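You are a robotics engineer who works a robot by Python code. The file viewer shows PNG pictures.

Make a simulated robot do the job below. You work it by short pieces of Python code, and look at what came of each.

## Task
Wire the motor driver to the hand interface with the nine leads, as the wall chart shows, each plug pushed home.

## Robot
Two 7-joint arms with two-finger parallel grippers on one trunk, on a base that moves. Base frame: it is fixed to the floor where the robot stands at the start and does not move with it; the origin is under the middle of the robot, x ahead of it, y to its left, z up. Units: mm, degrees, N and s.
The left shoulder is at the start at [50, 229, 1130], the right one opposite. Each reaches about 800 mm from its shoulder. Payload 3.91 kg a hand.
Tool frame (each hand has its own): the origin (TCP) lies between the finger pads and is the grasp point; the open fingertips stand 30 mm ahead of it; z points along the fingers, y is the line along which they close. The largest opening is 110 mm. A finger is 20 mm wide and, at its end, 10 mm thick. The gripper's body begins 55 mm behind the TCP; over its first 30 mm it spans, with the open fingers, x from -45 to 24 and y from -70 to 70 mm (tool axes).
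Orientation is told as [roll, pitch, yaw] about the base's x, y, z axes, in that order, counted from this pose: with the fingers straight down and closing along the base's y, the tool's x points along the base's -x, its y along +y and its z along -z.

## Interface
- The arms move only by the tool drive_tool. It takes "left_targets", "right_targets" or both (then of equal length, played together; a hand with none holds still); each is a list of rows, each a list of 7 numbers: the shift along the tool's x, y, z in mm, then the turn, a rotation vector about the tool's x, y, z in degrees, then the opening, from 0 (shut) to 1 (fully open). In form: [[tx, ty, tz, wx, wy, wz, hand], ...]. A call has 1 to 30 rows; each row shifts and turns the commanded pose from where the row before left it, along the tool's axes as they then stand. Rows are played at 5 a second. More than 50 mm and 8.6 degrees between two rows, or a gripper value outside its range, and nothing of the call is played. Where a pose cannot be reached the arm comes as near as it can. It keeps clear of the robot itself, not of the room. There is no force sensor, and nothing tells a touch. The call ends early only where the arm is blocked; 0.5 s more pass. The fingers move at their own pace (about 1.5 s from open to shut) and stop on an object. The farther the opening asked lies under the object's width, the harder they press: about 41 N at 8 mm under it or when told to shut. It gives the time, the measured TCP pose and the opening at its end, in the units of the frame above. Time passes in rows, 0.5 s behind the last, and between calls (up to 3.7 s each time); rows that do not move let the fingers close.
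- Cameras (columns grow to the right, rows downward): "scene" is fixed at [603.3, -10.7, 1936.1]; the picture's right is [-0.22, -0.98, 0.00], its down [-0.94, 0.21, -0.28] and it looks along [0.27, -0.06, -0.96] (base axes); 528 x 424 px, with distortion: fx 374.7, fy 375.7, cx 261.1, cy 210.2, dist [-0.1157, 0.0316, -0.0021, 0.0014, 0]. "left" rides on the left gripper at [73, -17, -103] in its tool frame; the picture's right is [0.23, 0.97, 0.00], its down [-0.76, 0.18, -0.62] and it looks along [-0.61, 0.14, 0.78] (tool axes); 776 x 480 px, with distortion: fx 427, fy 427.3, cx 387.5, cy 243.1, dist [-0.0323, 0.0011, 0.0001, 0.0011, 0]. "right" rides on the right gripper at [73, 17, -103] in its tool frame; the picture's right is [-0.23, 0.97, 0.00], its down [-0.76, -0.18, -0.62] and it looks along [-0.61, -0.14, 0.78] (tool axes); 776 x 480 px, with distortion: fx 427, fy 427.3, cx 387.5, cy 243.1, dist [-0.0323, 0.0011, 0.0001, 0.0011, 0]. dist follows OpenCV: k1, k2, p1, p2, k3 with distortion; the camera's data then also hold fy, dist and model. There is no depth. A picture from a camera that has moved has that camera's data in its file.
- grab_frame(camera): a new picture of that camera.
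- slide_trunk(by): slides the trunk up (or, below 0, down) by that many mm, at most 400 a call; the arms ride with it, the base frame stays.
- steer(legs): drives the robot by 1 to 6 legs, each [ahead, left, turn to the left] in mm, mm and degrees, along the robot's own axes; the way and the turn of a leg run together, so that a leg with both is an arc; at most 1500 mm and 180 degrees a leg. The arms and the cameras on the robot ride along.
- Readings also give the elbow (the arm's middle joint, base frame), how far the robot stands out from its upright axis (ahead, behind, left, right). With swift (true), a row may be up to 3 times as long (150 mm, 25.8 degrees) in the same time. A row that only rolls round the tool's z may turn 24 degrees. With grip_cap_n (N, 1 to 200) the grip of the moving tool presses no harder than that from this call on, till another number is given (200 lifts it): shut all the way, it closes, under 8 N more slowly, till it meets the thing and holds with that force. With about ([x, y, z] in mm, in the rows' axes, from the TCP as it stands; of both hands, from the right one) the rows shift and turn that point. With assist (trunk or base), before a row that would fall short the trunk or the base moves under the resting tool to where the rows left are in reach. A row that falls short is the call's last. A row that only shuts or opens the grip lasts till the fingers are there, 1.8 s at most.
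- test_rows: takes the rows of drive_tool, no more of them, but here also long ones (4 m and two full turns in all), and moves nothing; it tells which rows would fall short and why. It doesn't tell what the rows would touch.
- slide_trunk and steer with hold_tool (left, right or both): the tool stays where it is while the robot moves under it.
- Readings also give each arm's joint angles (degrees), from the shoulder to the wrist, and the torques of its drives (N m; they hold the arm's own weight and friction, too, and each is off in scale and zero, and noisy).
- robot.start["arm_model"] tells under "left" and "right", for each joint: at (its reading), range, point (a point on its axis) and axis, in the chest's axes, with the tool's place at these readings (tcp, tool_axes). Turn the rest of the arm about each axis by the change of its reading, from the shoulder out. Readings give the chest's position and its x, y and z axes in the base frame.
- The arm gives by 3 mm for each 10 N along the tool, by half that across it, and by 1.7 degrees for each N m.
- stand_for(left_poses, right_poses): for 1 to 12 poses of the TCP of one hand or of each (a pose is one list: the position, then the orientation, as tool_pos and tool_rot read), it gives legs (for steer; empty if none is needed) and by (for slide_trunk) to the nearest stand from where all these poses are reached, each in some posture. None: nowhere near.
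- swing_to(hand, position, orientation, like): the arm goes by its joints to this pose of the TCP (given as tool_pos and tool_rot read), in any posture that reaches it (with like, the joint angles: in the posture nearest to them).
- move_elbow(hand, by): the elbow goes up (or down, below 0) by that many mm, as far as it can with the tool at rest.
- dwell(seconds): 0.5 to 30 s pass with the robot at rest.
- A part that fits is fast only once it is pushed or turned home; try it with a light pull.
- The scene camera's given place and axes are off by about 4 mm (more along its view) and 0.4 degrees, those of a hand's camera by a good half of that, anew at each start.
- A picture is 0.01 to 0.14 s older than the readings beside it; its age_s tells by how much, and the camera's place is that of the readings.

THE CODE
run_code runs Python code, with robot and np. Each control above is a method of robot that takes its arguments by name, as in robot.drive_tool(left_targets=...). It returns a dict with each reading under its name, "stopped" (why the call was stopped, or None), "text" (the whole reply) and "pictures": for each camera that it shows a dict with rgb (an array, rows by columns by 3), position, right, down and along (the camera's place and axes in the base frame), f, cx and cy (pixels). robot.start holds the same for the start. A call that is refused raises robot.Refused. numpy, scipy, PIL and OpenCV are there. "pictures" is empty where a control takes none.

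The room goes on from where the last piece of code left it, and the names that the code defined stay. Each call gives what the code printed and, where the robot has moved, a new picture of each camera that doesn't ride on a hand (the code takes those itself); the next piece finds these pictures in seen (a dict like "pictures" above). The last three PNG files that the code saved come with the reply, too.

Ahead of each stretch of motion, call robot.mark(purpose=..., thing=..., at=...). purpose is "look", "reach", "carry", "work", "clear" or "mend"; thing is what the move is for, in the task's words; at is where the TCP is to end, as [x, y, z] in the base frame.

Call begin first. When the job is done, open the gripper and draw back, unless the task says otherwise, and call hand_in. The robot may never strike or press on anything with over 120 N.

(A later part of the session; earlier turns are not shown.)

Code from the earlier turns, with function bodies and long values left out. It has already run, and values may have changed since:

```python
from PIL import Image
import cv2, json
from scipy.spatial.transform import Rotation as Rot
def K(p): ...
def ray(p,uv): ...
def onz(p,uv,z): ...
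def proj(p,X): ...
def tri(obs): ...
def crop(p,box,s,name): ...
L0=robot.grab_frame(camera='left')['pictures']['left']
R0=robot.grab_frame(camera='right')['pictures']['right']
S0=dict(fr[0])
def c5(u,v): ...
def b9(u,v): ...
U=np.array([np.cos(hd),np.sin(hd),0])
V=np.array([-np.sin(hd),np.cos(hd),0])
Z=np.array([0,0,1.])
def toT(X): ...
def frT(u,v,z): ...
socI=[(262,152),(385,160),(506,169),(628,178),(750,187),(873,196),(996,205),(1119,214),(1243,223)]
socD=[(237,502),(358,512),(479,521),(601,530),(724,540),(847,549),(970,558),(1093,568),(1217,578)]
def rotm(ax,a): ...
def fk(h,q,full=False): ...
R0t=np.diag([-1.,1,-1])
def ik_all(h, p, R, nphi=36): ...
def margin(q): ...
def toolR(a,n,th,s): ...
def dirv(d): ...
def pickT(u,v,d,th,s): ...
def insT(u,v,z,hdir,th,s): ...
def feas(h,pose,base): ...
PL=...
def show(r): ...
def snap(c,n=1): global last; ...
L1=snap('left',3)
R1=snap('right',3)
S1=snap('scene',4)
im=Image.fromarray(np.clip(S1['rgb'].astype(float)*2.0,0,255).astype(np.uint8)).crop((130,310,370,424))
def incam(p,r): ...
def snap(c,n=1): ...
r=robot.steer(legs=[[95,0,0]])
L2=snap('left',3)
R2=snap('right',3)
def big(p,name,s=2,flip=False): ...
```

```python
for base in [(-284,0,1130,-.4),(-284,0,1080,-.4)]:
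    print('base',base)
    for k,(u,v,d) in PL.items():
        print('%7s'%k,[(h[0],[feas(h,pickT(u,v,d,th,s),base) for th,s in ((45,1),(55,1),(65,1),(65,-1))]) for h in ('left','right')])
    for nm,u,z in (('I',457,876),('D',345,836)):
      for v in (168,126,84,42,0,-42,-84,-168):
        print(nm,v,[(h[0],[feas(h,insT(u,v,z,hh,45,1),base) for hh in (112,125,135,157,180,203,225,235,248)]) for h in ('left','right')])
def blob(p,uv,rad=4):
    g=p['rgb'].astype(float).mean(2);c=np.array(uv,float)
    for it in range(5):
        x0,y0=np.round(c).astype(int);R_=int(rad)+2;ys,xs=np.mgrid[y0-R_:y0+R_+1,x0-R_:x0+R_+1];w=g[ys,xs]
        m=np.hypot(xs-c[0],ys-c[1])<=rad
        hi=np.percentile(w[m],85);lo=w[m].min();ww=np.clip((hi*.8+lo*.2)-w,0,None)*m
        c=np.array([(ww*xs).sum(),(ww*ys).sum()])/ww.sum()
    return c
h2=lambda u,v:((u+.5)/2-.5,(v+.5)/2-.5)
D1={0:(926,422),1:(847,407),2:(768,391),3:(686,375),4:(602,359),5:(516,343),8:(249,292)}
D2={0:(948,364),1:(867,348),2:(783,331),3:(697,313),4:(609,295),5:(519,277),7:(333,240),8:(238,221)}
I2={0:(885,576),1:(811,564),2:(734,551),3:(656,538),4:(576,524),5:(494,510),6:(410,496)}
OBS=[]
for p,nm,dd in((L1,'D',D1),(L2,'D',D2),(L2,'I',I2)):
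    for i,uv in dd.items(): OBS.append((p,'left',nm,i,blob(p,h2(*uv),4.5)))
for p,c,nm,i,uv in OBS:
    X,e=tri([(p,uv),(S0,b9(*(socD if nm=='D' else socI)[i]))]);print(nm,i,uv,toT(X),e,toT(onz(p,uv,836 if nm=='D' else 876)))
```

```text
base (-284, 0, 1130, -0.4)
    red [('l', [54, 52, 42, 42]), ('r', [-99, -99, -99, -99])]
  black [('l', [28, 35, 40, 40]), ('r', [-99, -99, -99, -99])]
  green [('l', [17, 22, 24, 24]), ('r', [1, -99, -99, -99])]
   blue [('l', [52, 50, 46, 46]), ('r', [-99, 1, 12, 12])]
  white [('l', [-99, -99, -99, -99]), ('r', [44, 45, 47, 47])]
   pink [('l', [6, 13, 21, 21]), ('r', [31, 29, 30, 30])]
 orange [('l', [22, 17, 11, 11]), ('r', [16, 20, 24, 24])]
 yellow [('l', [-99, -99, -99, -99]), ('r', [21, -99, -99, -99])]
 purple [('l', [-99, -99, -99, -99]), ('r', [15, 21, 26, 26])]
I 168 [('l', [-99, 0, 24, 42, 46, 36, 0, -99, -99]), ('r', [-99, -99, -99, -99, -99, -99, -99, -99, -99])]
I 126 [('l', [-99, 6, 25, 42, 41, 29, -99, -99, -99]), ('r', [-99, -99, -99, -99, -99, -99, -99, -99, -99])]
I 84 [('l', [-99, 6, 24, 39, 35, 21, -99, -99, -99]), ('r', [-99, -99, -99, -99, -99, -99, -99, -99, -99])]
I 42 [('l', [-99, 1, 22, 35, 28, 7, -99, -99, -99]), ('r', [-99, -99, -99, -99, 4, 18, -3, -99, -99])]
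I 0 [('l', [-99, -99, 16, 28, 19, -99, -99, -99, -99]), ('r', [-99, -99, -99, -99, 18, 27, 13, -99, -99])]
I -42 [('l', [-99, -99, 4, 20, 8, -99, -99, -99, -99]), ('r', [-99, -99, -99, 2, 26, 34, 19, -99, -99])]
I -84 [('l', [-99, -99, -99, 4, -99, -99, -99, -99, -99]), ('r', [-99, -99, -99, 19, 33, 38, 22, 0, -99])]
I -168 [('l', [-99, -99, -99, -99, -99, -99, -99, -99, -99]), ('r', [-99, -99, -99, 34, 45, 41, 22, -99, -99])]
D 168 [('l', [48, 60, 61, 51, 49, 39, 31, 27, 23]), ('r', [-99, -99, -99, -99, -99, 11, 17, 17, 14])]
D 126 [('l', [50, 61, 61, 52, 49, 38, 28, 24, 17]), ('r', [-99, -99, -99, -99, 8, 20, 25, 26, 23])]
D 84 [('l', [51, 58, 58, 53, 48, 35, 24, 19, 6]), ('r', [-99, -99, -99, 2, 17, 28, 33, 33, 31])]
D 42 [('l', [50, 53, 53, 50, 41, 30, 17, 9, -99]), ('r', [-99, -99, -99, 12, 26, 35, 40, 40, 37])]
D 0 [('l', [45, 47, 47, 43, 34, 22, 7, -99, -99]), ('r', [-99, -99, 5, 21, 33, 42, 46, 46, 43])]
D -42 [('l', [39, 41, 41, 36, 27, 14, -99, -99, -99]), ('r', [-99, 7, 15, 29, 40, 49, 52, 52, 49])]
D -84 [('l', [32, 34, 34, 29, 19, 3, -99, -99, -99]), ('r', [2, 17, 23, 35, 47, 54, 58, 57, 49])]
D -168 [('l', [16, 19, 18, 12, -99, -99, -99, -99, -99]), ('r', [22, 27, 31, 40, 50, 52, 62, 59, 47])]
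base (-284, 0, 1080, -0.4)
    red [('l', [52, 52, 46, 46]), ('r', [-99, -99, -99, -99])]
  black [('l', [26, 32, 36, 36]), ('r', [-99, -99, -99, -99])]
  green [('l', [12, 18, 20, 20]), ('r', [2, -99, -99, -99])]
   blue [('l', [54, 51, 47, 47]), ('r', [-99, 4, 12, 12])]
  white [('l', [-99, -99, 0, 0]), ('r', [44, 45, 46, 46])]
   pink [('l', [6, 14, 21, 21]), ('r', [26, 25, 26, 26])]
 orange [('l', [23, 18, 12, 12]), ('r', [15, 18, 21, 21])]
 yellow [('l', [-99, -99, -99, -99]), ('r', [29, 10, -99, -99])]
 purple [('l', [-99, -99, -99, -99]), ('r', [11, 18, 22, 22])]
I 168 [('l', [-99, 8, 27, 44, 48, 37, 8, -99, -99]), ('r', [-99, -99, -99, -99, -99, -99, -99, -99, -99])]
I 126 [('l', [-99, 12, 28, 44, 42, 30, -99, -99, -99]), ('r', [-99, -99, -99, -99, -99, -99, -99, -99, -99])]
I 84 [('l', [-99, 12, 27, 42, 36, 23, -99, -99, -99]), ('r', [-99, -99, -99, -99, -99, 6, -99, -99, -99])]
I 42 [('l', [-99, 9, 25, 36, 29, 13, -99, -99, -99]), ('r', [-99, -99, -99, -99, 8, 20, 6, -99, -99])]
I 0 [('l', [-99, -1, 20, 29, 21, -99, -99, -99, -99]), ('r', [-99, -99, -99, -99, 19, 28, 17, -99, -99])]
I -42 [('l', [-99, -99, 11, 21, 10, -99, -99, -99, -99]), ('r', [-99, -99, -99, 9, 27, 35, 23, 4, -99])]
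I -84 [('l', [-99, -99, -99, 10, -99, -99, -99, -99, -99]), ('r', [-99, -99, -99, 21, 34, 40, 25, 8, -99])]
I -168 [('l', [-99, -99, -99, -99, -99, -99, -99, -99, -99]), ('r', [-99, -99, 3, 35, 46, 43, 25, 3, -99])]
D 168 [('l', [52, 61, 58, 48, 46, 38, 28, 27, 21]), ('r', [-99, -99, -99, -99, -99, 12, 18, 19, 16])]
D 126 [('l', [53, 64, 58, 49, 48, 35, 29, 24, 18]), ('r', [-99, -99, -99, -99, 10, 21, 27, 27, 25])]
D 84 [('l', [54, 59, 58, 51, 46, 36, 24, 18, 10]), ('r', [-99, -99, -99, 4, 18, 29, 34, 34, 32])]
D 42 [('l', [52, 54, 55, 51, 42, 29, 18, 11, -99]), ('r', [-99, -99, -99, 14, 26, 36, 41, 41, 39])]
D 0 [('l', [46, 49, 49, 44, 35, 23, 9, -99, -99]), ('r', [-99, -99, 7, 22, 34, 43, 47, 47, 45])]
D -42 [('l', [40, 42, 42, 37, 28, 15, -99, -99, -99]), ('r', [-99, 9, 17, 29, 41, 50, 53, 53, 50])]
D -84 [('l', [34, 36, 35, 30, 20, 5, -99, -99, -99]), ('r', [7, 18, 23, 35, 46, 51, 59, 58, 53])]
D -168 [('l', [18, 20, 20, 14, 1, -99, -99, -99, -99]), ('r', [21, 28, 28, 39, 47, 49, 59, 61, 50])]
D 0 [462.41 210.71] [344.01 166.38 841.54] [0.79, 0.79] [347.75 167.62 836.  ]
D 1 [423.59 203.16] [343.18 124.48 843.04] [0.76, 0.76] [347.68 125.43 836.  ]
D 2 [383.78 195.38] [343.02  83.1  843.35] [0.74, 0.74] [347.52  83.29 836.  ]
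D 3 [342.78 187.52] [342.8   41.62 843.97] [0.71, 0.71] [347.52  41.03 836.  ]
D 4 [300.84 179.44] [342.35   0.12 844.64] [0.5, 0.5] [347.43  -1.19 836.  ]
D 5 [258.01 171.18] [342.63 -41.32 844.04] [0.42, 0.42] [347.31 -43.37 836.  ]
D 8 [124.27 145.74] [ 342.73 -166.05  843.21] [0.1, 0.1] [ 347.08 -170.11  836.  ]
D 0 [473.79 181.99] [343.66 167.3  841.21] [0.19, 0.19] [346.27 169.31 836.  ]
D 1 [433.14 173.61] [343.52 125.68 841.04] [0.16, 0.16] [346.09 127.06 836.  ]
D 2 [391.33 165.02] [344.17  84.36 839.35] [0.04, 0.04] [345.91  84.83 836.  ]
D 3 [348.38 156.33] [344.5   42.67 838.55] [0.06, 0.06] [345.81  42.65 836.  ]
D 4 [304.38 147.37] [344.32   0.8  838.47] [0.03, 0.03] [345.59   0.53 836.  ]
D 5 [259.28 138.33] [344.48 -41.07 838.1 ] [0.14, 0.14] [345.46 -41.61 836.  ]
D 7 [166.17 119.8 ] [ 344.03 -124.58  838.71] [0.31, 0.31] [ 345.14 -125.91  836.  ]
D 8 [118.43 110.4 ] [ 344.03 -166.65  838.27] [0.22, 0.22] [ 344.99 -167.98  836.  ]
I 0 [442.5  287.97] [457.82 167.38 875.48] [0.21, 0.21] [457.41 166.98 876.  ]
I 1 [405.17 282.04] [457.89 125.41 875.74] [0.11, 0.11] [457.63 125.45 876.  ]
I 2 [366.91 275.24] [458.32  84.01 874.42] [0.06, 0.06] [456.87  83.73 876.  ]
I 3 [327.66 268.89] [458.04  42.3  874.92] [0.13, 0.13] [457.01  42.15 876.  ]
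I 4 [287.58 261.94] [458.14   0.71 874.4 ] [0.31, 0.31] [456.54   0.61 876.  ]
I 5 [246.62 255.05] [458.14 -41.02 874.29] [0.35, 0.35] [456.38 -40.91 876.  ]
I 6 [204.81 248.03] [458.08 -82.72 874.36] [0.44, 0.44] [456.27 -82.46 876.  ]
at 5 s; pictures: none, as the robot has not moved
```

```python
lib=r'''
from scipy.interpolate import PchipInterpolator
from scipy.optimize import least_squares
RT=np.stack([U,V,Z],1)
def Rpb(psi,beta,roll=0): return rotm([0,0,1],np.radians(psi))@rotm([0,1,0],np.radians(beta))@rotm([1,0,0],np.radians(roll))@R0t
def meas(r,h):
    return toT(r[h+'_tool_pos']),RT.T@Rot.from_euler('xyz',r[h+'_tool_rot'],degrees=True).as_matrix()@R0t
def pbr(R,near=0):
    e=Rot.from_matrix(R@R0t.T).as_euler('xyz',degrees=True);psi=(e[2]-near+180)%360-180+near
    return np.array([psi,e[1],e[0]])
def pose(c): return np.array(c[:3],float),Rpb(*c[3:6])
def C6(p,psi,beta,roll=0): return np.array([p[0],p[1],p[2],psi,beta,roll],float)
def rel(c0,c1,g):
    p0,R0_=pose(c0);p1,R1_=pose(c1)
    return list(R0_.T@(p1-p0))+list(np.degrees(Rot.from_matrix(R0_.T@R1_).as_rotvec()))+[float(g)]
def plan(c0,wps,v=44,w=8.0,ease=1.5,n=None):
    W=np.array([c0]+[np.array(x,float) for x in wps])
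    cost=lambda a,b:max(np.linalg.norm(b[:3]-a[:3])/v,np.linalg.norm(rel(a,b,0)[3:6])/w,1e-6)
    s=np.r_[0,np.cumsum([max(np.linalg.norm(b[:3]-a[:3])/v,np.linalg.norm(b[3:]-a[3:])/w,1e-3) for a,b in zip(W[:-1],W[1:])])]
    f=PchipInterpolator(s,W,axis=0);F=f(np.linspace(0,s[-1],241))
    L=np.r_[0,np.cumsum([cost(a,b) for a,b in zip(F[:-1],F[1:])])]
    N=n or max(1,int(np.ceil(L[-1]+min(ease*.9,L[-1]*1.0))))
    while True:
        k=np.arange(N)+.5;sp=np.minimum(1,np.minimum(k,N-k)/ease+.1);sp*=L[-1]/sp.sum()
        if sp.max()<=1.04 or n: break
        N+=1
    t=np.cumsum(sp);out=np.stack([np.interp(t,L,F[:,j]) for j in range(6)],1);out[-1]=W[-1]
    return out
def rows_of(c0,cs,g0,g1):
    cs=[c0]+list(cs);N=len(cs)-1
    gs=g1 if hasattr(g1,'__len__') else [g1]*N
    return [[round(float(x),4) for x in rel(a,b,g)] for a,b,g in zip(cs[:-1],cs[1:],gs)]
def test(h,cs,g=None):
    rows=rows_of(CMD[h],cs,GR[h],GR[h] if g is None else g)
    if len(rows)>30:
        idx=np.unique(np.linspace(0,len(cs)-1,30).round().astype(int));rows=rows_of(CMD[h],[cs[i] for i in idx],GR[h],GR[h])
    t=robot.test_rows(**{h+'_targets':rows});print('test',h,len(cs),t['text']);return t
def run(paths,grips={},quiet=False,**kw):
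    global r
    N=max(len(c) for c in paths.values());allrows={};full={}
    for h,cs in paths.items():
        cs=list(cs);g=grips.get(h,GR[h]);g=list(g) if hasattr(g,'__len__') else [g]*len(cs)
        cs+=[cs[-1]]*(N-len(cs));g+=[g[-1]]*(N-len(g));allrows[h]=rows_of(CMD[h],cs,0,g);full[h]=(cs,g)
    nc=int(np.ceil(N/30));step=int(np.ceil(N/nc))
    for i in range(0,N,step):
        r=robot.drive_tool(**{h+'_targets':allrows[h][i:i+step] for h in paths},**kw)
        j=min(N,i+step)-1
        for h in paths: CMD[h]=np.array(full[h][0][j]);GR[h]=full[h][1][j]
        bad=bool(r['stopped'])
        for h in paths:
            p,R=meas(r,h);m=np.r_[p,pbr(R,CMD[h][3])];e=m-CMD[h]
            if not quiet or bad: print(h,'t',r['time'],'at',m.round(1),'err',e.round(1),'gap',r[h+'_finger_gap'],'q',r[h+'_joint angles'],'chest z',r['chest position'][2])
            if bad: CMD[h]=m
        if bad: print('STOPPED',r['text']);break
    return r
def sync(h):
    p,R=meas(r,h);CMD[h]=np.r_[p,pbr(R,CMD[h][3] if h in CMD else 0)]
def mark(purpose,thing,c): robot.mark(purpose=purpose,thing=thing,at=[round(float(x),1) for x in frT(*c[:3])])
def camT(p):
    q=dict(p);q['position']=toT(p['position'])
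    for k in('right','down','along'):q[k]=RT.T@np.array(p[k])
    return q
'''
exec(lib)
CMD={};GR={'left':1.,'right':1.}
sync('left');sync('right');print(CMD)
ZT=796
def pick_c(G,d,th=45,clear=1.5,psi_near=0,zt=None):
    # G: xy of the point on the plug's axis where the finger's low corner goes
    zt=ZT if zt is None else zt
    psi=(d-180-psi_near+180)%360-180+psi_near;R=Rpb(psi,90-th)
    corner=R@np.array([-10,0,30.])
    return C6(np.array([G[0],G[1],zt+clear])-corner,psi,90-th)
c=pick_c(np.array([224,0.5,0])-5*dirv(-100),-100);print(c)
pre=c+[0,0,60,0,0,0]
cs=plan(CMD['left'],[pre]);print(cs);test('left',cs,0.3)
```

```text
{'left': array([ 226.7 ,   53.33, 1104.5 ,   -0.4 ,    0.  ,    0.  ]), 'right': array([  70.58, -220.9 , 1062.6 ,   -0.3 ,    0.1 ,    0.  ])}
[227.32  19.35 825.78  80.    45.     0.  ]
[[ 226.72   52.09 1096.51    2.54    1.64    0.  ]
 [ 226.77   49.22 1078.08    9.31    5.44    0.  ]
 [ 226.83   46.36 1059.65   16.09    9.23    0.  ]
 [ 226.88   43.5  1041.22   22.86   13.02    0.  ]
 [ 226.93   40.63 1022.79   29.64   16.81    0.  ]
 [ 226.98   37.77 1004.36   36.41   20.6     0.  ]
 [ 227.04   34.91  985.93   43.19   24.4     0.  ]
 [ 227.09   32.04  967.5    49.96   28.19    0.  ]
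 [ 227.14   29.18  949.06   56.74   31.98    0.  ]
 [ 227.2    26.32  930.63   63.51   35.77    0.  ]
 [ 227.25   23.46  912.2    70.29   39.56    0.  ]
 [ 227.3    20.59  893.77   77.06   43.36    0.  ]
 [ 227.32   19.35  885.78   80.     45.      0.  ]]
test left 13 every row is in reach
at 5 s; pictures: scene
```

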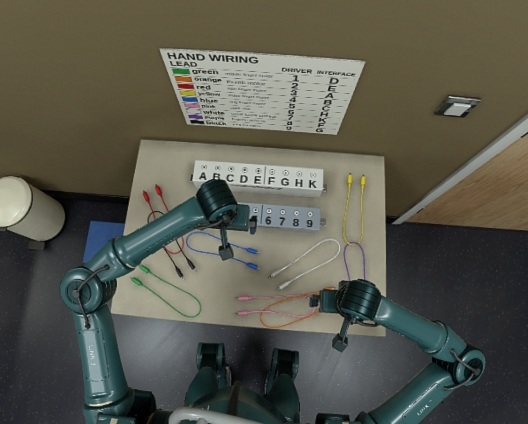

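```python
mark('reach','blue lead, first plug',c)
run({'left':cs},{'left':0.3})
P1=snap('left',3);big(P1,'a.png')
```

```text
left t 8.5 at [226.4  19.2 885.8  80.   45.2  -0. ] err [-0.9 -0.1  0.   0.   0.2 -0. ] gap 32.4 q [76.2, 29.5, -88.7, 77.3, -59.7, 57.5, -66.3] chest z 1133.6
at 8 s; pictures: scene, a.png
```

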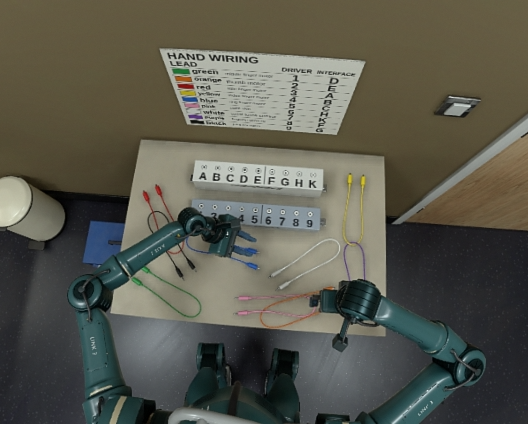

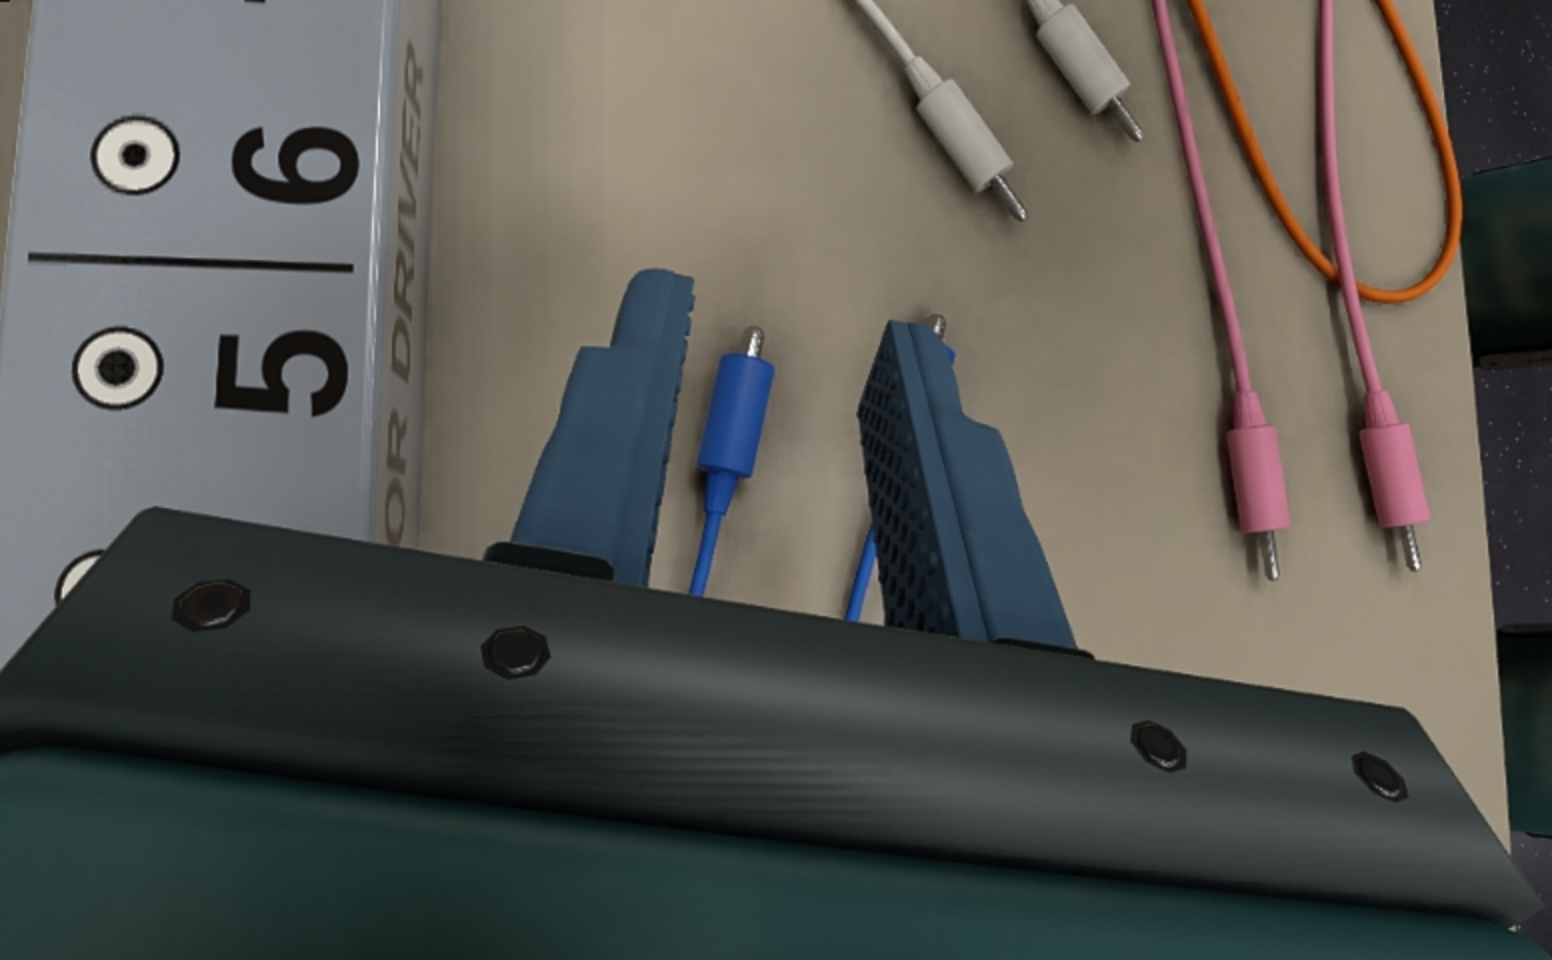

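```python
CAMN={'left':dict(position=np.array([73,-17,-103.])),'right':dict(position=np.array([73,17,-103.]))}
for h,P in(('left',L0),('right',R0)):
    al=np.array([-73,17 if h=='left' else -17,0.]);
    Rr=Rot.from_euler('xyz',robot.start[h+'_tool_rot'],degrees=True).as_matrix()@R0t
    print(h,[Rr.T@P[k] for k in('right','down','along')])
a_=np.array([-0.6063,0.1416,0.7825]);a_/=np.linalg.norm(a_);r_=np.cross(Z,a_);r_=-r_/np.linalg.norm(r_);d_=np.cross(a_,r_);print(r_,d_,a_)
CAMN['left'].update(right=r_,down=d_,along=a_)
m=np.array([1,-1,1]);CAMN['right'].update(right=-r_*m,down=d_*m,along=a_*m)
for h in CAMN: CAMN[h].update({k:L0[k] for k in('f','fy','cx','cy','dist')})
for h,g in(('left',109.8),('right',110.1),('left',32.4)):
    print(h,g,(proj(CAMN[h],[[10,-g/2,30],[-10,-g/2,30],[10,g/2,30],[-10,g/2,30]])+.5)*2-.5)
crop(P1,(290,120,500,300),7,'a.png')
crop(L2,(190,95,260,185),12,'b.png');crop(L2,(510,165,600,245),12,'c.png')
```

```text
left [array([0.23, 0.97, 0.  ]), array([-0.76,  0.18, -0.62]), array([-0.61,  0.14,  0.78])]
right [array([-0.23,  0.97, -0.  ]), array([-0.76, -0.18, -0.62]), array([-0.61, -0.14,  0.78])]
[ 0.23  0.97 -0.  ] [-0.76  0.18 -0.62] [-0.61  0.14  0.78]
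left 109.8 [[ 458.78  229.53]
 [ 458.04  336.82]
 [1086.29  363.86]
 [1040.29  451.66]]
right 110.1 [[ 464.74  364.23]
 [ 510.54  451.85]
 [1094.13  228.9 ]
 [1094.68  336.4 ]]
left 32.4 [[694.5  279.18]
 [675.63 379.42]
 [880.   318.95]
 [847.71 413.38]]
at 8 s; pictures: a.png, b.png, c.png
```

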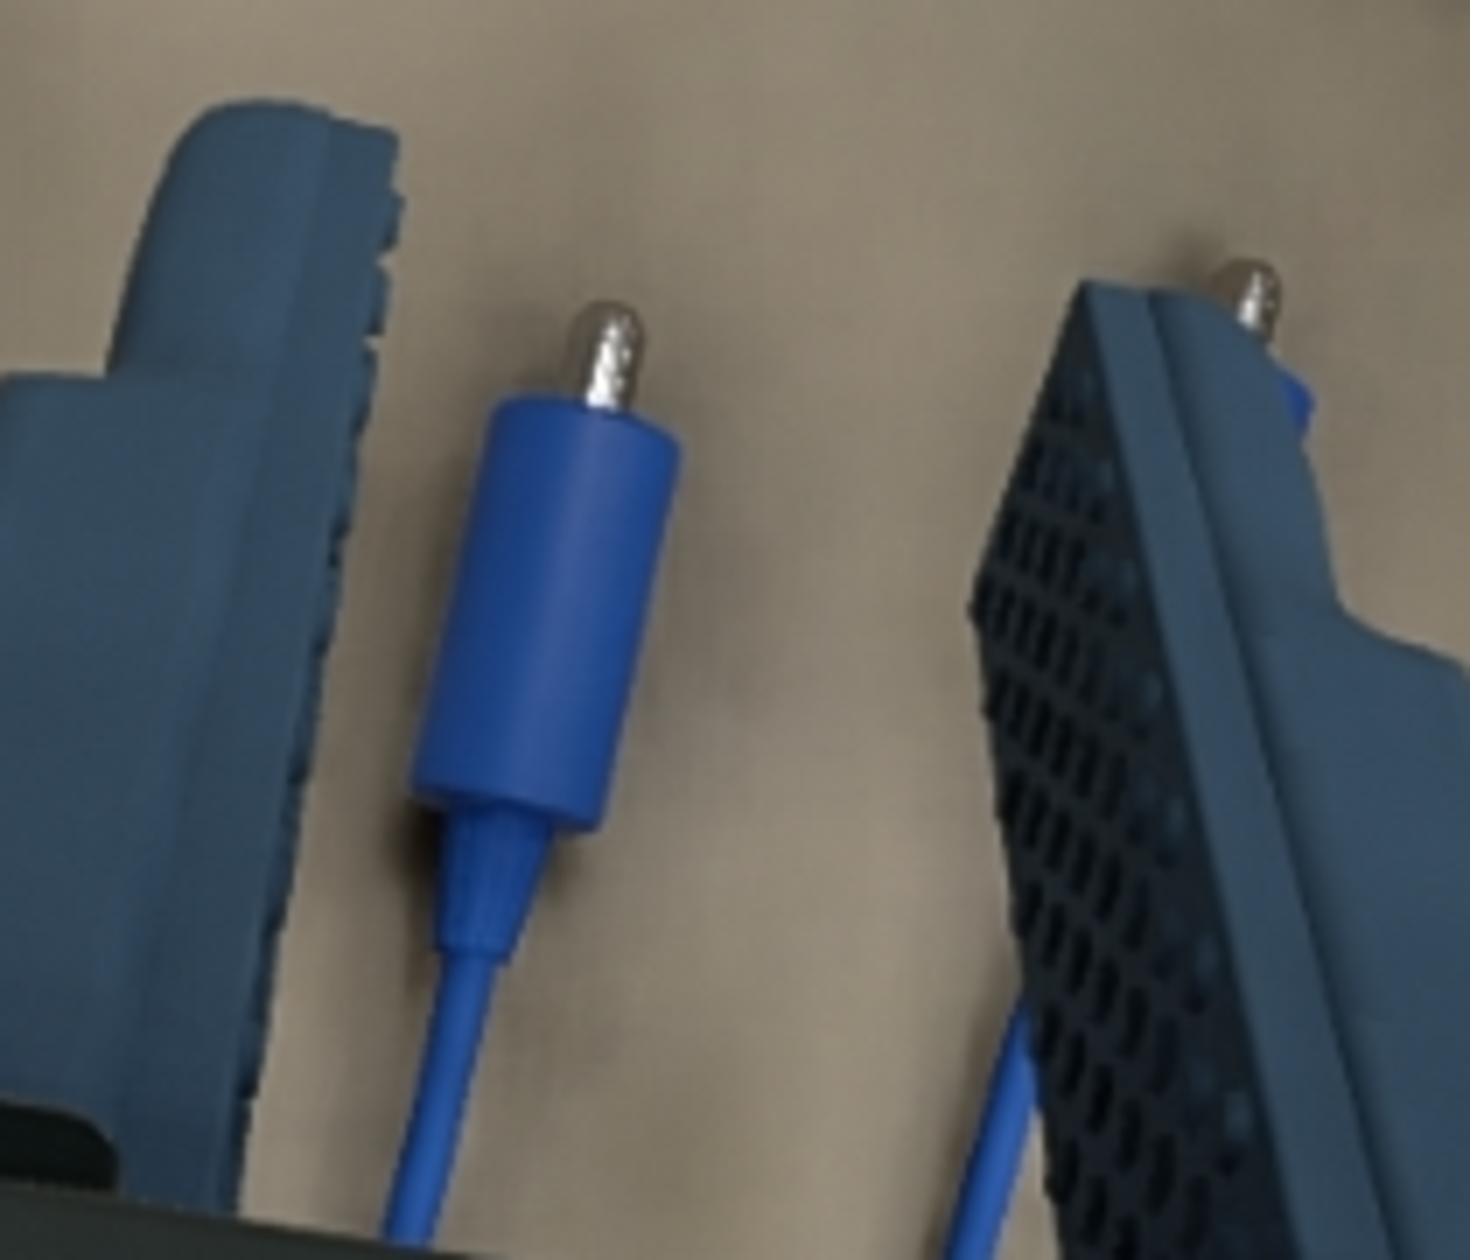

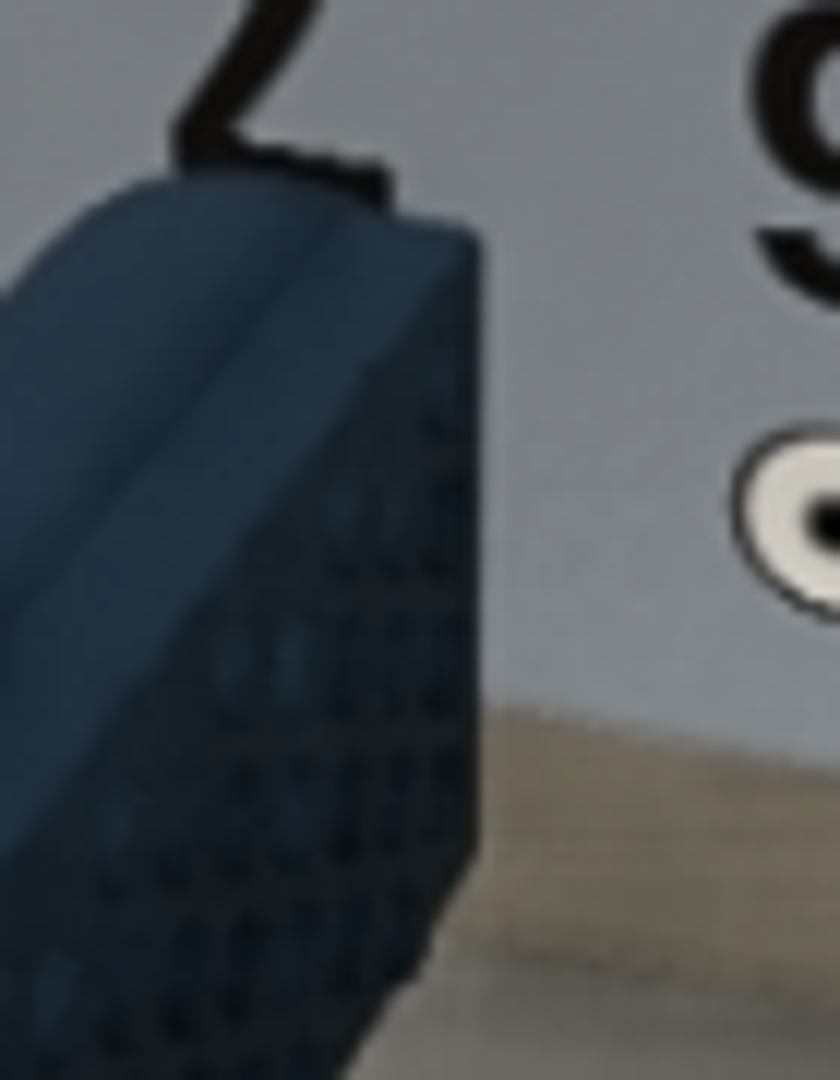

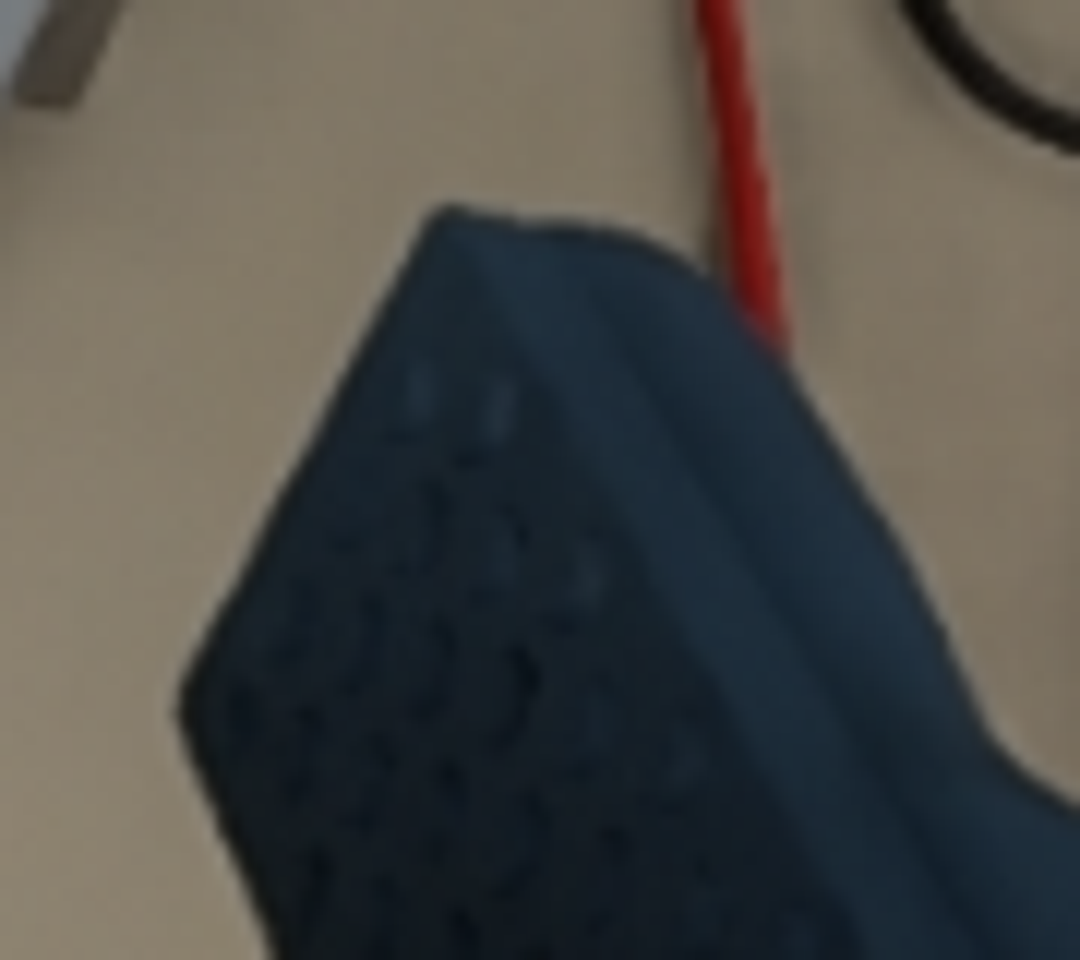

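```python
def cr(box,s): return lambda u,v:(box[0]+(u+.5)/s-.5,box[1]+(v+.5)/s-.5)
def projf(pos,Rc,P,X):
    c=(np.atleast_2d(X)-pos)@Rc;x=c[:,0]/c[:,2];y=c[:,1]/c[:,2];k1,k2,p1,p2,_=P['dist'];r2=x*x+y*y;k=1+k1*r2+k2*r2*r2
    return np.stack([P['f']*(x*k+2*p1*x*y+p2*(r2+2*x*x))+P['cx'],P['fy']*(y*k+p1*(r2+2*y*y)+2*p2*x*y)+P['cy']],1)
def Rc_(p): 
    M=np.stack([p['right'],p['down'],p['along']],1);u_,s_,vt=np.linalg.svd(M);return u_@vt
def toolpose(P,h):
    # tool pose at the picture: mean of the camera's stated place and the TCP reading
    q=camT(P);R=Rc_(q)@Rc_(CAMN[h]).T;p=q['position']-R@CAMN[h]['position']
    if 'r' in P:
        p2,R2_=meas(P['r'],h);p=(p+p2)/2;R=R@Rot.from_rotvec(Rot.from_matrix(R.T@R2_).as_rotvec()/2).as_matrix()
    return p,R
L0['r']=R0['r']=robot.start
for P,h in((L0,'left'),(R0,'right'),(L1,'left'),(L2,'left'),(P1,'left')):
    q=camT(P);R=Rc_(q)@Rc_(CAMN[h]).T;p=q['position']-R@CAMN[h]['position'];p2,R2_=meas(P['r'],h);print(p-p2,np.degrees(Rot.from_matrix(R.T@R2_).as_rotvec()))
IM={}
def addim(name,P,h,obs): IM[name]=dict(P=P,h=h,obs=obs,tp=toolpose(P,h) if h!='scene' else None)
def so(P,nm,dd,rad=4.5): return [((nm,i),blob(P,h2(*uv),rad),0.25) for i,uv in dd.items()]
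def po(f,dd,sg=0.7): return [(k,np.array(f(*uv)),sg) for k,uv in dd.items()]
addim('L0',L0,'left',po(cr((20,0),4),dict(o2=(78,117),o1=(108,344),p2=(1405,589),p1=(1326,726),w1=(902,761),w2=(853,616),b2=(966,872),b1=(926,990))))
addim('R0',R0,'right',po(cr((290,190),7),dict(u2=(222,200),u1=(519,170),o2=(868,438),o1=(897,677))))
addim('L1',L1,'left',so(L1,'D',D1)+po(h2,dict(b1=(596,66))))
addim('L2',L2,'left',so(L2,'D',D2)+so(L2,'I',I2))
addim('R1',R1,'right',po(h2,dict(u1=(522,109),u2=(431,157),o2=(689,191),o1=(744,292),w2=(1146,160),w1=(1204,229),b2=(1267,270),p1=(1476,8))))
addim('R2',R2,'right',po(h2,dict(u1=(485,14),u2=(391,70),o2=(664,105),o1=(724,220),w2=(1149,73),w1=(1210,149),b2=(1275,195))))
addim('P1',P1,'left',so(P1,'D',{5:(135,155),4:(117,368)},12)+po(h2,dict(b1=(755,326),w1=(1024,220),w2=(1141,140),p1=(1274,580),p2=(1416,571),b2=(938,314))))
addim('S0',S0,'scene',[(('I',i),np.array(b9(*socI[i])),.3) for i in range(9)]+[(('D',i),np.array(b9(*socD[i])),.3) for i in range(9)])
FO=[('left',109.8,1,-1,cr((190,95),12)(480,228)),('left',109.8,-1,-1,cr((190,95),12)(479,858)),('left',109.8,1,1,cr((510,165),12)(441,202)),('left',109.8,-1,1,cr((510,165),12)(176,705)),
('left',32.4,1,-1,cr((290,120),7)(399,130)),('left',32.4,1,1,cr((290,120),7)(1083,278)),('left',32.4,-1,1,cr((290,120),7)(972,590)),
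('right',110.1,1,-1,h2(456,359)),('right',110.1,-1,-1,h2(499,444)),('right',110.1,1,1,h2(1104,216)),('right',110.1,-1,1,h2(1104,323))]
def sockpos(g,nm,i):
    u,v,a,z=g[:4] if nm=='D' else g[4:8];s=(4-i)*g[8];a=np.radians(a)
    return np.array([u-s*np.sin(a),v+s*np.cos(a),z])
def BA():
    global GRID,CAM,PTS,SCN
    names=list(IM);pn=sorted({o[0] for m in IM.values() for o in m['obs'] if isinstance(o[0],str)})
    x0=np.r_[np.zeros(12),[345,0,0,838,457,0,0,875,41.7],[.5,9.5,30],np.zeros(6*len(names))]
    for k in pn:
        ob=[(camT(m['P']),o[1]) for m in IM.values() for o in m['obs'] if o[0]==k];x0=np.r_[x0,tri(ob)[0]]
    def cams(x): return {h:(CAMN[h]['position']+x[6*j:6*j+3],Rc_(CAMN[h])@Rot.from_rotvec(np.radians(x[6*j+3:6*j+6])).as_matrix()) for j,h in enumerate(('left','right'))}
    def f(x,v=False):
        cm=cams(x);res=[x[:12]/np.tile([1.5,1.5,1.5,.2,.2,.2],2),(x[21:24]-[.5,9.5,30])/[.5,.6,.4]];pts=dict(zip(pn,x[24+6*len(names):].reshape(-1,3)))
        for j,n in enumerate(names):
            m=IM[n];e=x[24+6*j:30+6*j];dR=Rot.from_rotvec(np.radians(e[3:])).as_matrix()
            if m['h']=='scene':
                q=camT(m['P']);pos=q['position']+e[:3];Rc=dR@Rc_(q);res.append(e/[3,3,5,.3,.3,.3])
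            else:
                p,R=m['tp'];R=dR@R;pos=p+e[:3]+R@cm[m['h']][0];Rc=R@cm[m['h']][1];res.append(e/[.5,.5,.5,.06,.06,.06])
            X=np.array([pts[o[0]] if isinstance(o[0],str) else sockpos(x[12:21],*o[0]) for o in m['obs']])
            d=projf(pos,Rc,m['P'],X)-np.array([o[1] for o in m['obs']]);res.append((d/np.array([o[2] for o in m['obs']])[:,None]).ravel())
            if v: print(n,'rms',np.sqrt((d**2).mean()).round(2),'max',np.abs(d).max().round(2),'pose',e)
            if v and m['h']=='scene': global SCN;SCN=dict(m['P'],position=pos,right=Rc[:,0],down=Rc[:,1],along=Rc[:,2])
        for h,g,sx,sy,uv in FO:
            d=projf(*cm[h],CAMN[h],[sx*x[22],sy*(g/2+x[21]),x[23]])[0]-uv;res.append(d/.6)
        return np.concatenate(res)
    s=least_squares(f,x0,loss='soft_l1',f_scale=2);x=s.x;f(x,True);sd=np.sqrt(np.diag(np.linalg.inv(s.jac.T@s.jac)))
    print('cam',x[:12],'\n sd',sd[:12]);print('grid',x[12:21],'sd',sd[12:21]);print('finger',x[21:24])
    GRID=x[12:21];CAM=cams(x);PTS=dict(zip(pn,x[24+6*len(names):].reshape(-1,3)));print(PTS,sd[-3:])
BA()
```

```text
[-1.73 -0.53  0.49] [-0.01 -0.    0.02]
[0.7  0.54 0.62] [-0.01  0.11  0.02]
[ 0.54 -0.55 -0.16] [-0.06  0.05 -0.05]
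[-0.28  0.46 -0.96] [ 0.07  0.01 -0.07]
[ 0.52  0.03 -0.64] [-0.07  0.14 -0.  ]
L0 rms 0.3 max 0.89 pose [ 0.13  0.43  0.05  0.05 -0.01 -0.  ]
R0 rms 0.29 max 0.52 pose [ 0.16  0.14  0.18  0.01 -0.02  0.  ]
L1 rms 0.17 max 0.66 pose [-0.38  0.17 -0.12  0.01  0.03  0.01]
L2 rms 0.07 max 0.25 pose [ 0.16 -0.39 -0.21 -0.05 -0.    0.01]
R1 rms 0.27 max 0.44 pose [ 0.04 -0.09 -0.04 -0.01 -0.    0.01]
R2 rms 0.21 max 0.46 pose [-0.43 -0.29 -0.09 -0.03  0.03  0.02]
P1 rms 0.18 max 0.4 pose [ 0.3   0.05  0.18  0.   -0.02  0.  ]
S0 rms 0.06 max 0.16 pose [-0.52 -0.64  4.35 -0.   -0.01 -0.22]
cam [-0.04 -0.8  -1.02 -0.07 -0.03  0.06 -2.32  0.03  0.99 -0.07 -0.11 -0.02] 
 sd [0.4  0.25 0.53 0.1  0.08 0.07 0.44 0.36 0.55 0.13 0.11 0.09]
grid [345.05  -0.99  -0.2  840.07 459.57  -1.39  -0.26 875.3   41.87] sd [0.79 0.46 0.1  1.24 1.19 0.56 0.13 1.28 0.15]
finger [ 0.98  9.62 30.02]
{'b1': array([219.78, -22.  , 807.55]), 'b2': array([172.26, -26.92, 807.27]), 'o1': array([ 129.72, -258.41,  805.81]), 'o2': array([  78.8 , -269.12,  805.26]), 'p1': array([ 78.68,  41.97, 805.36]), 'p2': array([ 32.06,  40.33, 804.69]), 'u1': array([  31.08, -324.96,  805.28]), 'u2': array([  39.73, -369.16,  805.78]), 'w1': array([146.72, -54.74, 805.32]), 'w2': array([110.6 , -80.27, 805.34])} [0.59 0.51 0.87]
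at 8 s; pictures: none, as the robot has not moved
```

```python
lib2=r'''
from scipy.ndimage import map_coordinates
def mkcam(P,pos,Rc): return dict(P,position=pos,right=Rc[:,0],down=Rc[:,1],along=Rc[:,2])
def wcam(P,h,tp=None):
    p,R=tp or toolpose(P,h);return mkcam(P,p+R@CAM[h][0],R@CAM[h][1])
def tcam(P,h): return mkcam(P,*CAM[h])
def scam(P): return dict(SCN,rgb=P['rgb'])
def pj(c,X): return projf(c['position'],np.stack([c['right'],c['down'],c['along']],1),c,X)
def contour(c,F,a,rb,Lb,ns=14,na=9):
    # F: centre of the front face, a: pin direction
    w=c['position']-F;wp=w-(w@a)*a;D=np.linalg.norm(wp);e1=wp/D;e2=np.cross(a,e1);t0=np.arccos(rb/D)
    X=[];T=[];kind=[]
    for sg in(1,-1):
        o=rb*(np.cos(t0)*e1+sg*np.sin(t0)*e2)
        for s in np.linspace(.08,.92,ns): X.append(F+o-a*Lb*s);T.append(a);kind.append(0)
    for end,sg in((F,1),(F-a*Lb,-1)):
        face=sg*((c['position']-end)@a)>0
        for ph in np.radians(np.r_[np.linspace(-62,-36,na//2),np.linspace(36,62,na//2)]):
            k=-1 if face else 1
            X.append(end+rb*(k*np.cos(ph)*e1+np.sin(ph)*e2));T.append(-k*np.sin(ph)*e1+np.cos(ph)*e2);kind.append(sg)
    X=np.array(X);T=np.array(T);uv=pj(c,X);t=pj(c,X+.1*T)-uv;n=np.stack([t[:,1],-t[:,0]],1);n/=np.linalg.norm(n,axis=1)[:,None]
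    n*=np.sign(((uv-pj(c,F-a*Lb/2))*n).sum(1))[:,None]
    return uv,n,np.array(kind),X
def edges(img,uv,n,w):
    s=np.arange(-w-2,w+2.01,.25);pp=uv[:,None]+s[None,:,None]*n[:,None]
    pr=np.stack([map_coordinates(img[...,k].astype(float),[pp[...,1],pp[...,0]],order=1,mode='nearest') for k in range(3)],-1)
    g=np.linalg.norm(pr[:,6:]-pr[:,:-6],axis=2);sg=s[3:-3];g2=g*np.exp(-.5*(sg/(w*1.0))**2)*(np.abs(sg)<=w)
    j=g2.argmax(1);off=np.zeros(len(uv));st=np.zeros(len(uv))
    for i in range(len(uv)):
        k=j[i]
        while k+1<len(sg) and g[i,k+1]>g[i,k]:k+=1
        while k>0 and g[i,k-1]>g[i,k]:k-=1
        lo,hi=max(0,k-5),min(len(sg),k+6);ww=np.clip(g[i,lo:hi]-.5*g[i,k],0,None);off[i]=(ww*sg[lo:hi]).sum()/(ww.sum()+1e-9);st[i]=g[i,k]
    return uv+off[:,None]*n,st
def fitcyl(cams,x0,model,prior,ws=(5,3,2,1.5),keep=None,minst=14):
    x=np.array(x0,float)
    for w in ws:
        E=[]
        for c in cams:
            uv,n,kd,X=contour(c,*model(x));e,st=edges(c['rgb'],uv,n,w);ok=(st>minst)&(uv>3).all(1)&(uv<np.array(c['rgb'].shape[1::-1])-4).all(1)
            if keep: ok&=keep(c,X,kd)
            E.append((e,n,ok))
        def f(x):
            return np.concatenate([(((contour(c,*model(x))[0]-e)*n).sum(1)*ok)/.3 for c,(e,n,ok) in zip(cams,E)]+[np.atleast_1d(prior(x))*.5])
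        s=least_squares(f,x,loss='cauchy',f_scale=max(1,w-.5));x=s.x
    rs=np.concatenate([(((contour(c,*model(x))[0]-e)*n).sum(1))[ok] for c,(e,n,ok) in zip(cams,E)])
    return x,dict(n=len(rs),med=float(np.median(np.abs(rs)).round(2)),out=int((np.abs(rs)>1).sum())),E
def overlay(c,ctr,half,s,pts=(),red=(),name=None,flip=False):
    x0,y0=int(ctr[0]-half[0]),int(ctr[1]-half[1]);im=Image.fromarray(c['rgb']).crop((x0,y0,x0+2*half[0],y0+2*half[1]));im=np.array(im.resize((im.width*s,im.height*s),Image.BICUBIC))
    for arr,col,rad in((pts,(0,255,0),2),(red,(255,0,0),2)):
        for q in arr: cv2.circle(im,(int(round((q[0]-x0+.5)*s-.5)),int(round((q[1]-y0+.5)*s-.5))),rad,col,-1)
    if flip: im=im[::-1,::-1].copy()
    if name: Image.fromarray(im).save(name)
    return im
def axv(d,el): return dirv(d)*np.cos(np.radians(el))+Z*np.sin(np.radians(el))
'''
exec(lib2)
cP1=wcam(P1,'left');cL1=wcam(L1,'left');cL0=wcam(L0,'left');cR1=wcam(R1,'right');cR2=wcam(R2,'right');cR0=wcam(R0,'right')
ims=[]
for k,d,rb,lp,cams in(('b1',-100,7.5,9,[cP1,cL1,cL0]),('p1',95,6,12,[cP1,cR1,cL0]),('p2',99,6,12,[cP1,cL0]),('w2',122,6,12,[cP1,cR1,cR2]),('o1',-76,7.5,9,[cL0,cR1,cR2,cR0])):
    F0=PTS[k]-lp*dirv(d)
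    model=lambda x:(x[:3],axv(x[3],x[4]),x[5],x[6])
    x,info,E=fitcyl(cams,np.r_[F0,d,0,rb,29],model,lambda x:x[4]/3,ws=(3,2,1.5,1.5));print(k,x,info,'pin',(PTS[k]-x[:3])@axv(x[3],x[4]))
    c_=cams[0];ims.append(overlay(c_,pj(c_,x[:3]-10*dirv(d))[0],(35,55),5,contour(c_,*model(x))[0],E[0][0][E[0][2]]))
Image.fromarray(np.hstack(ims)).save('a.png')
```

```text
b1 [ 221.31  -13.31  806.08 -102.5     0.47    6.78   27.66] {'n': 132, 'med': 0.18, 'out': 31} pin 8.824111981459957
p1 [ 80.15  28.03 805.3   96.42  -1.31   5.92  27.13] {'n': 123, 'med': 0.26, 'out': 31} pin 14.009648087237325
p2 [ 33.49  26.31 803.57 100.73  -1.35   6.1   27.89] {'n': 86, 'med': 0.16, 'out': 5} pin 14.012080729094086
w2 [118.88 -91.3  806.32 125.96   1.98   5.67  27.49] {'n': 129, 'med': 0.28, 'out': 11} pin 13.745619755162728
o1 [ 127.12 -249.95  806.58  -77.73    5.42    6.48   27.34] {'n': 176, 'med': 0.25, 'out': 17} pin 8.713677300521054
at 8 s; pictures: a.png
```

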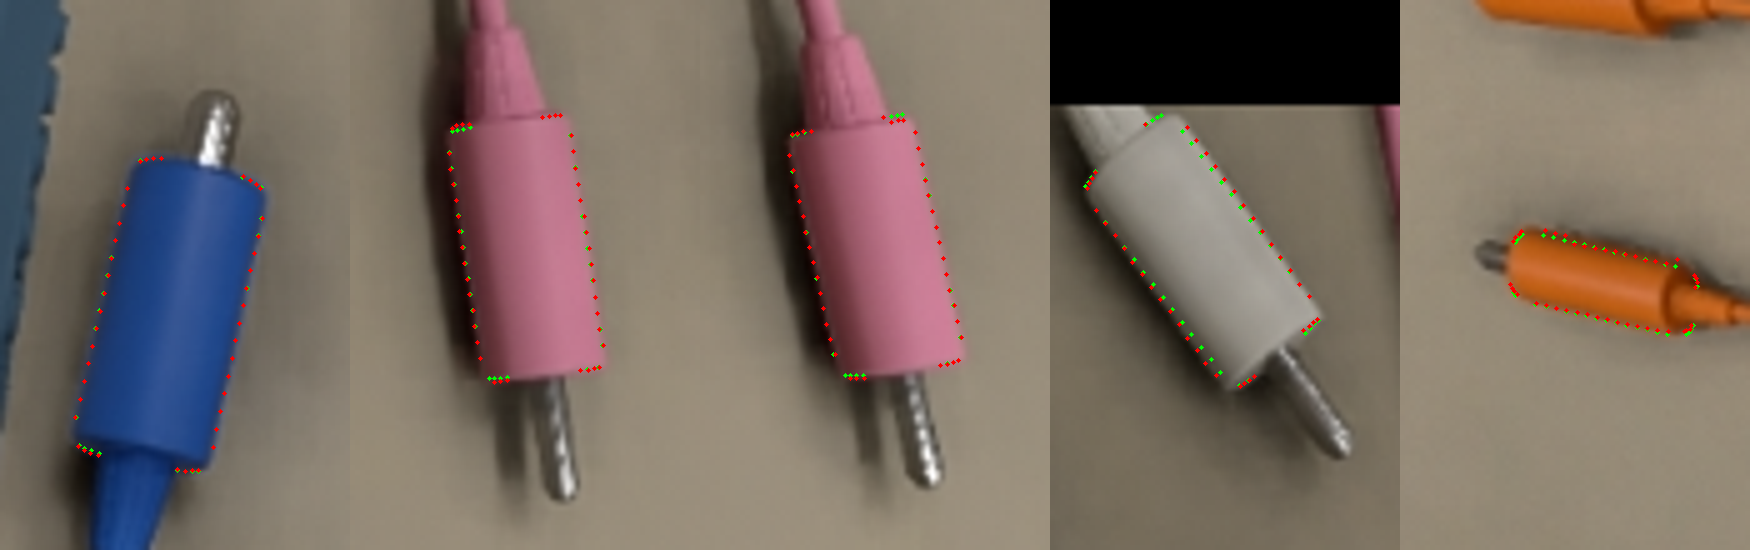

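```python
ZT=799.3
F=np.array([221.3,-13.3,806.1]);d=-102.5
c=pick_c(F-19.5*dirv(d),d,clear=1.4);print(c)
cs=plan(CMD['left'],[c],v=25)
mark('reach','blue lead, first plug',c)
run({'left':list(cs)+[c]},{'left':[0.25]*len(cs)+[0]})
P2=snap('left',3);big(P2,'a.png')
```

```text
[228.58  19.54 828.98  77.5   45.     0.  ]
left t 10.4 at [229.5  19.5 828.6  77.5  44.8   0.4] err [ 0.9 -0.  -0.4  0.  -0.2  0.4] gap 12.0 q [70.2, 25.8, -88.5, 69.0, -59.7, 58.3, -75.5] chest z 1133.6
at 10 s; pictures: scene, a.png
```

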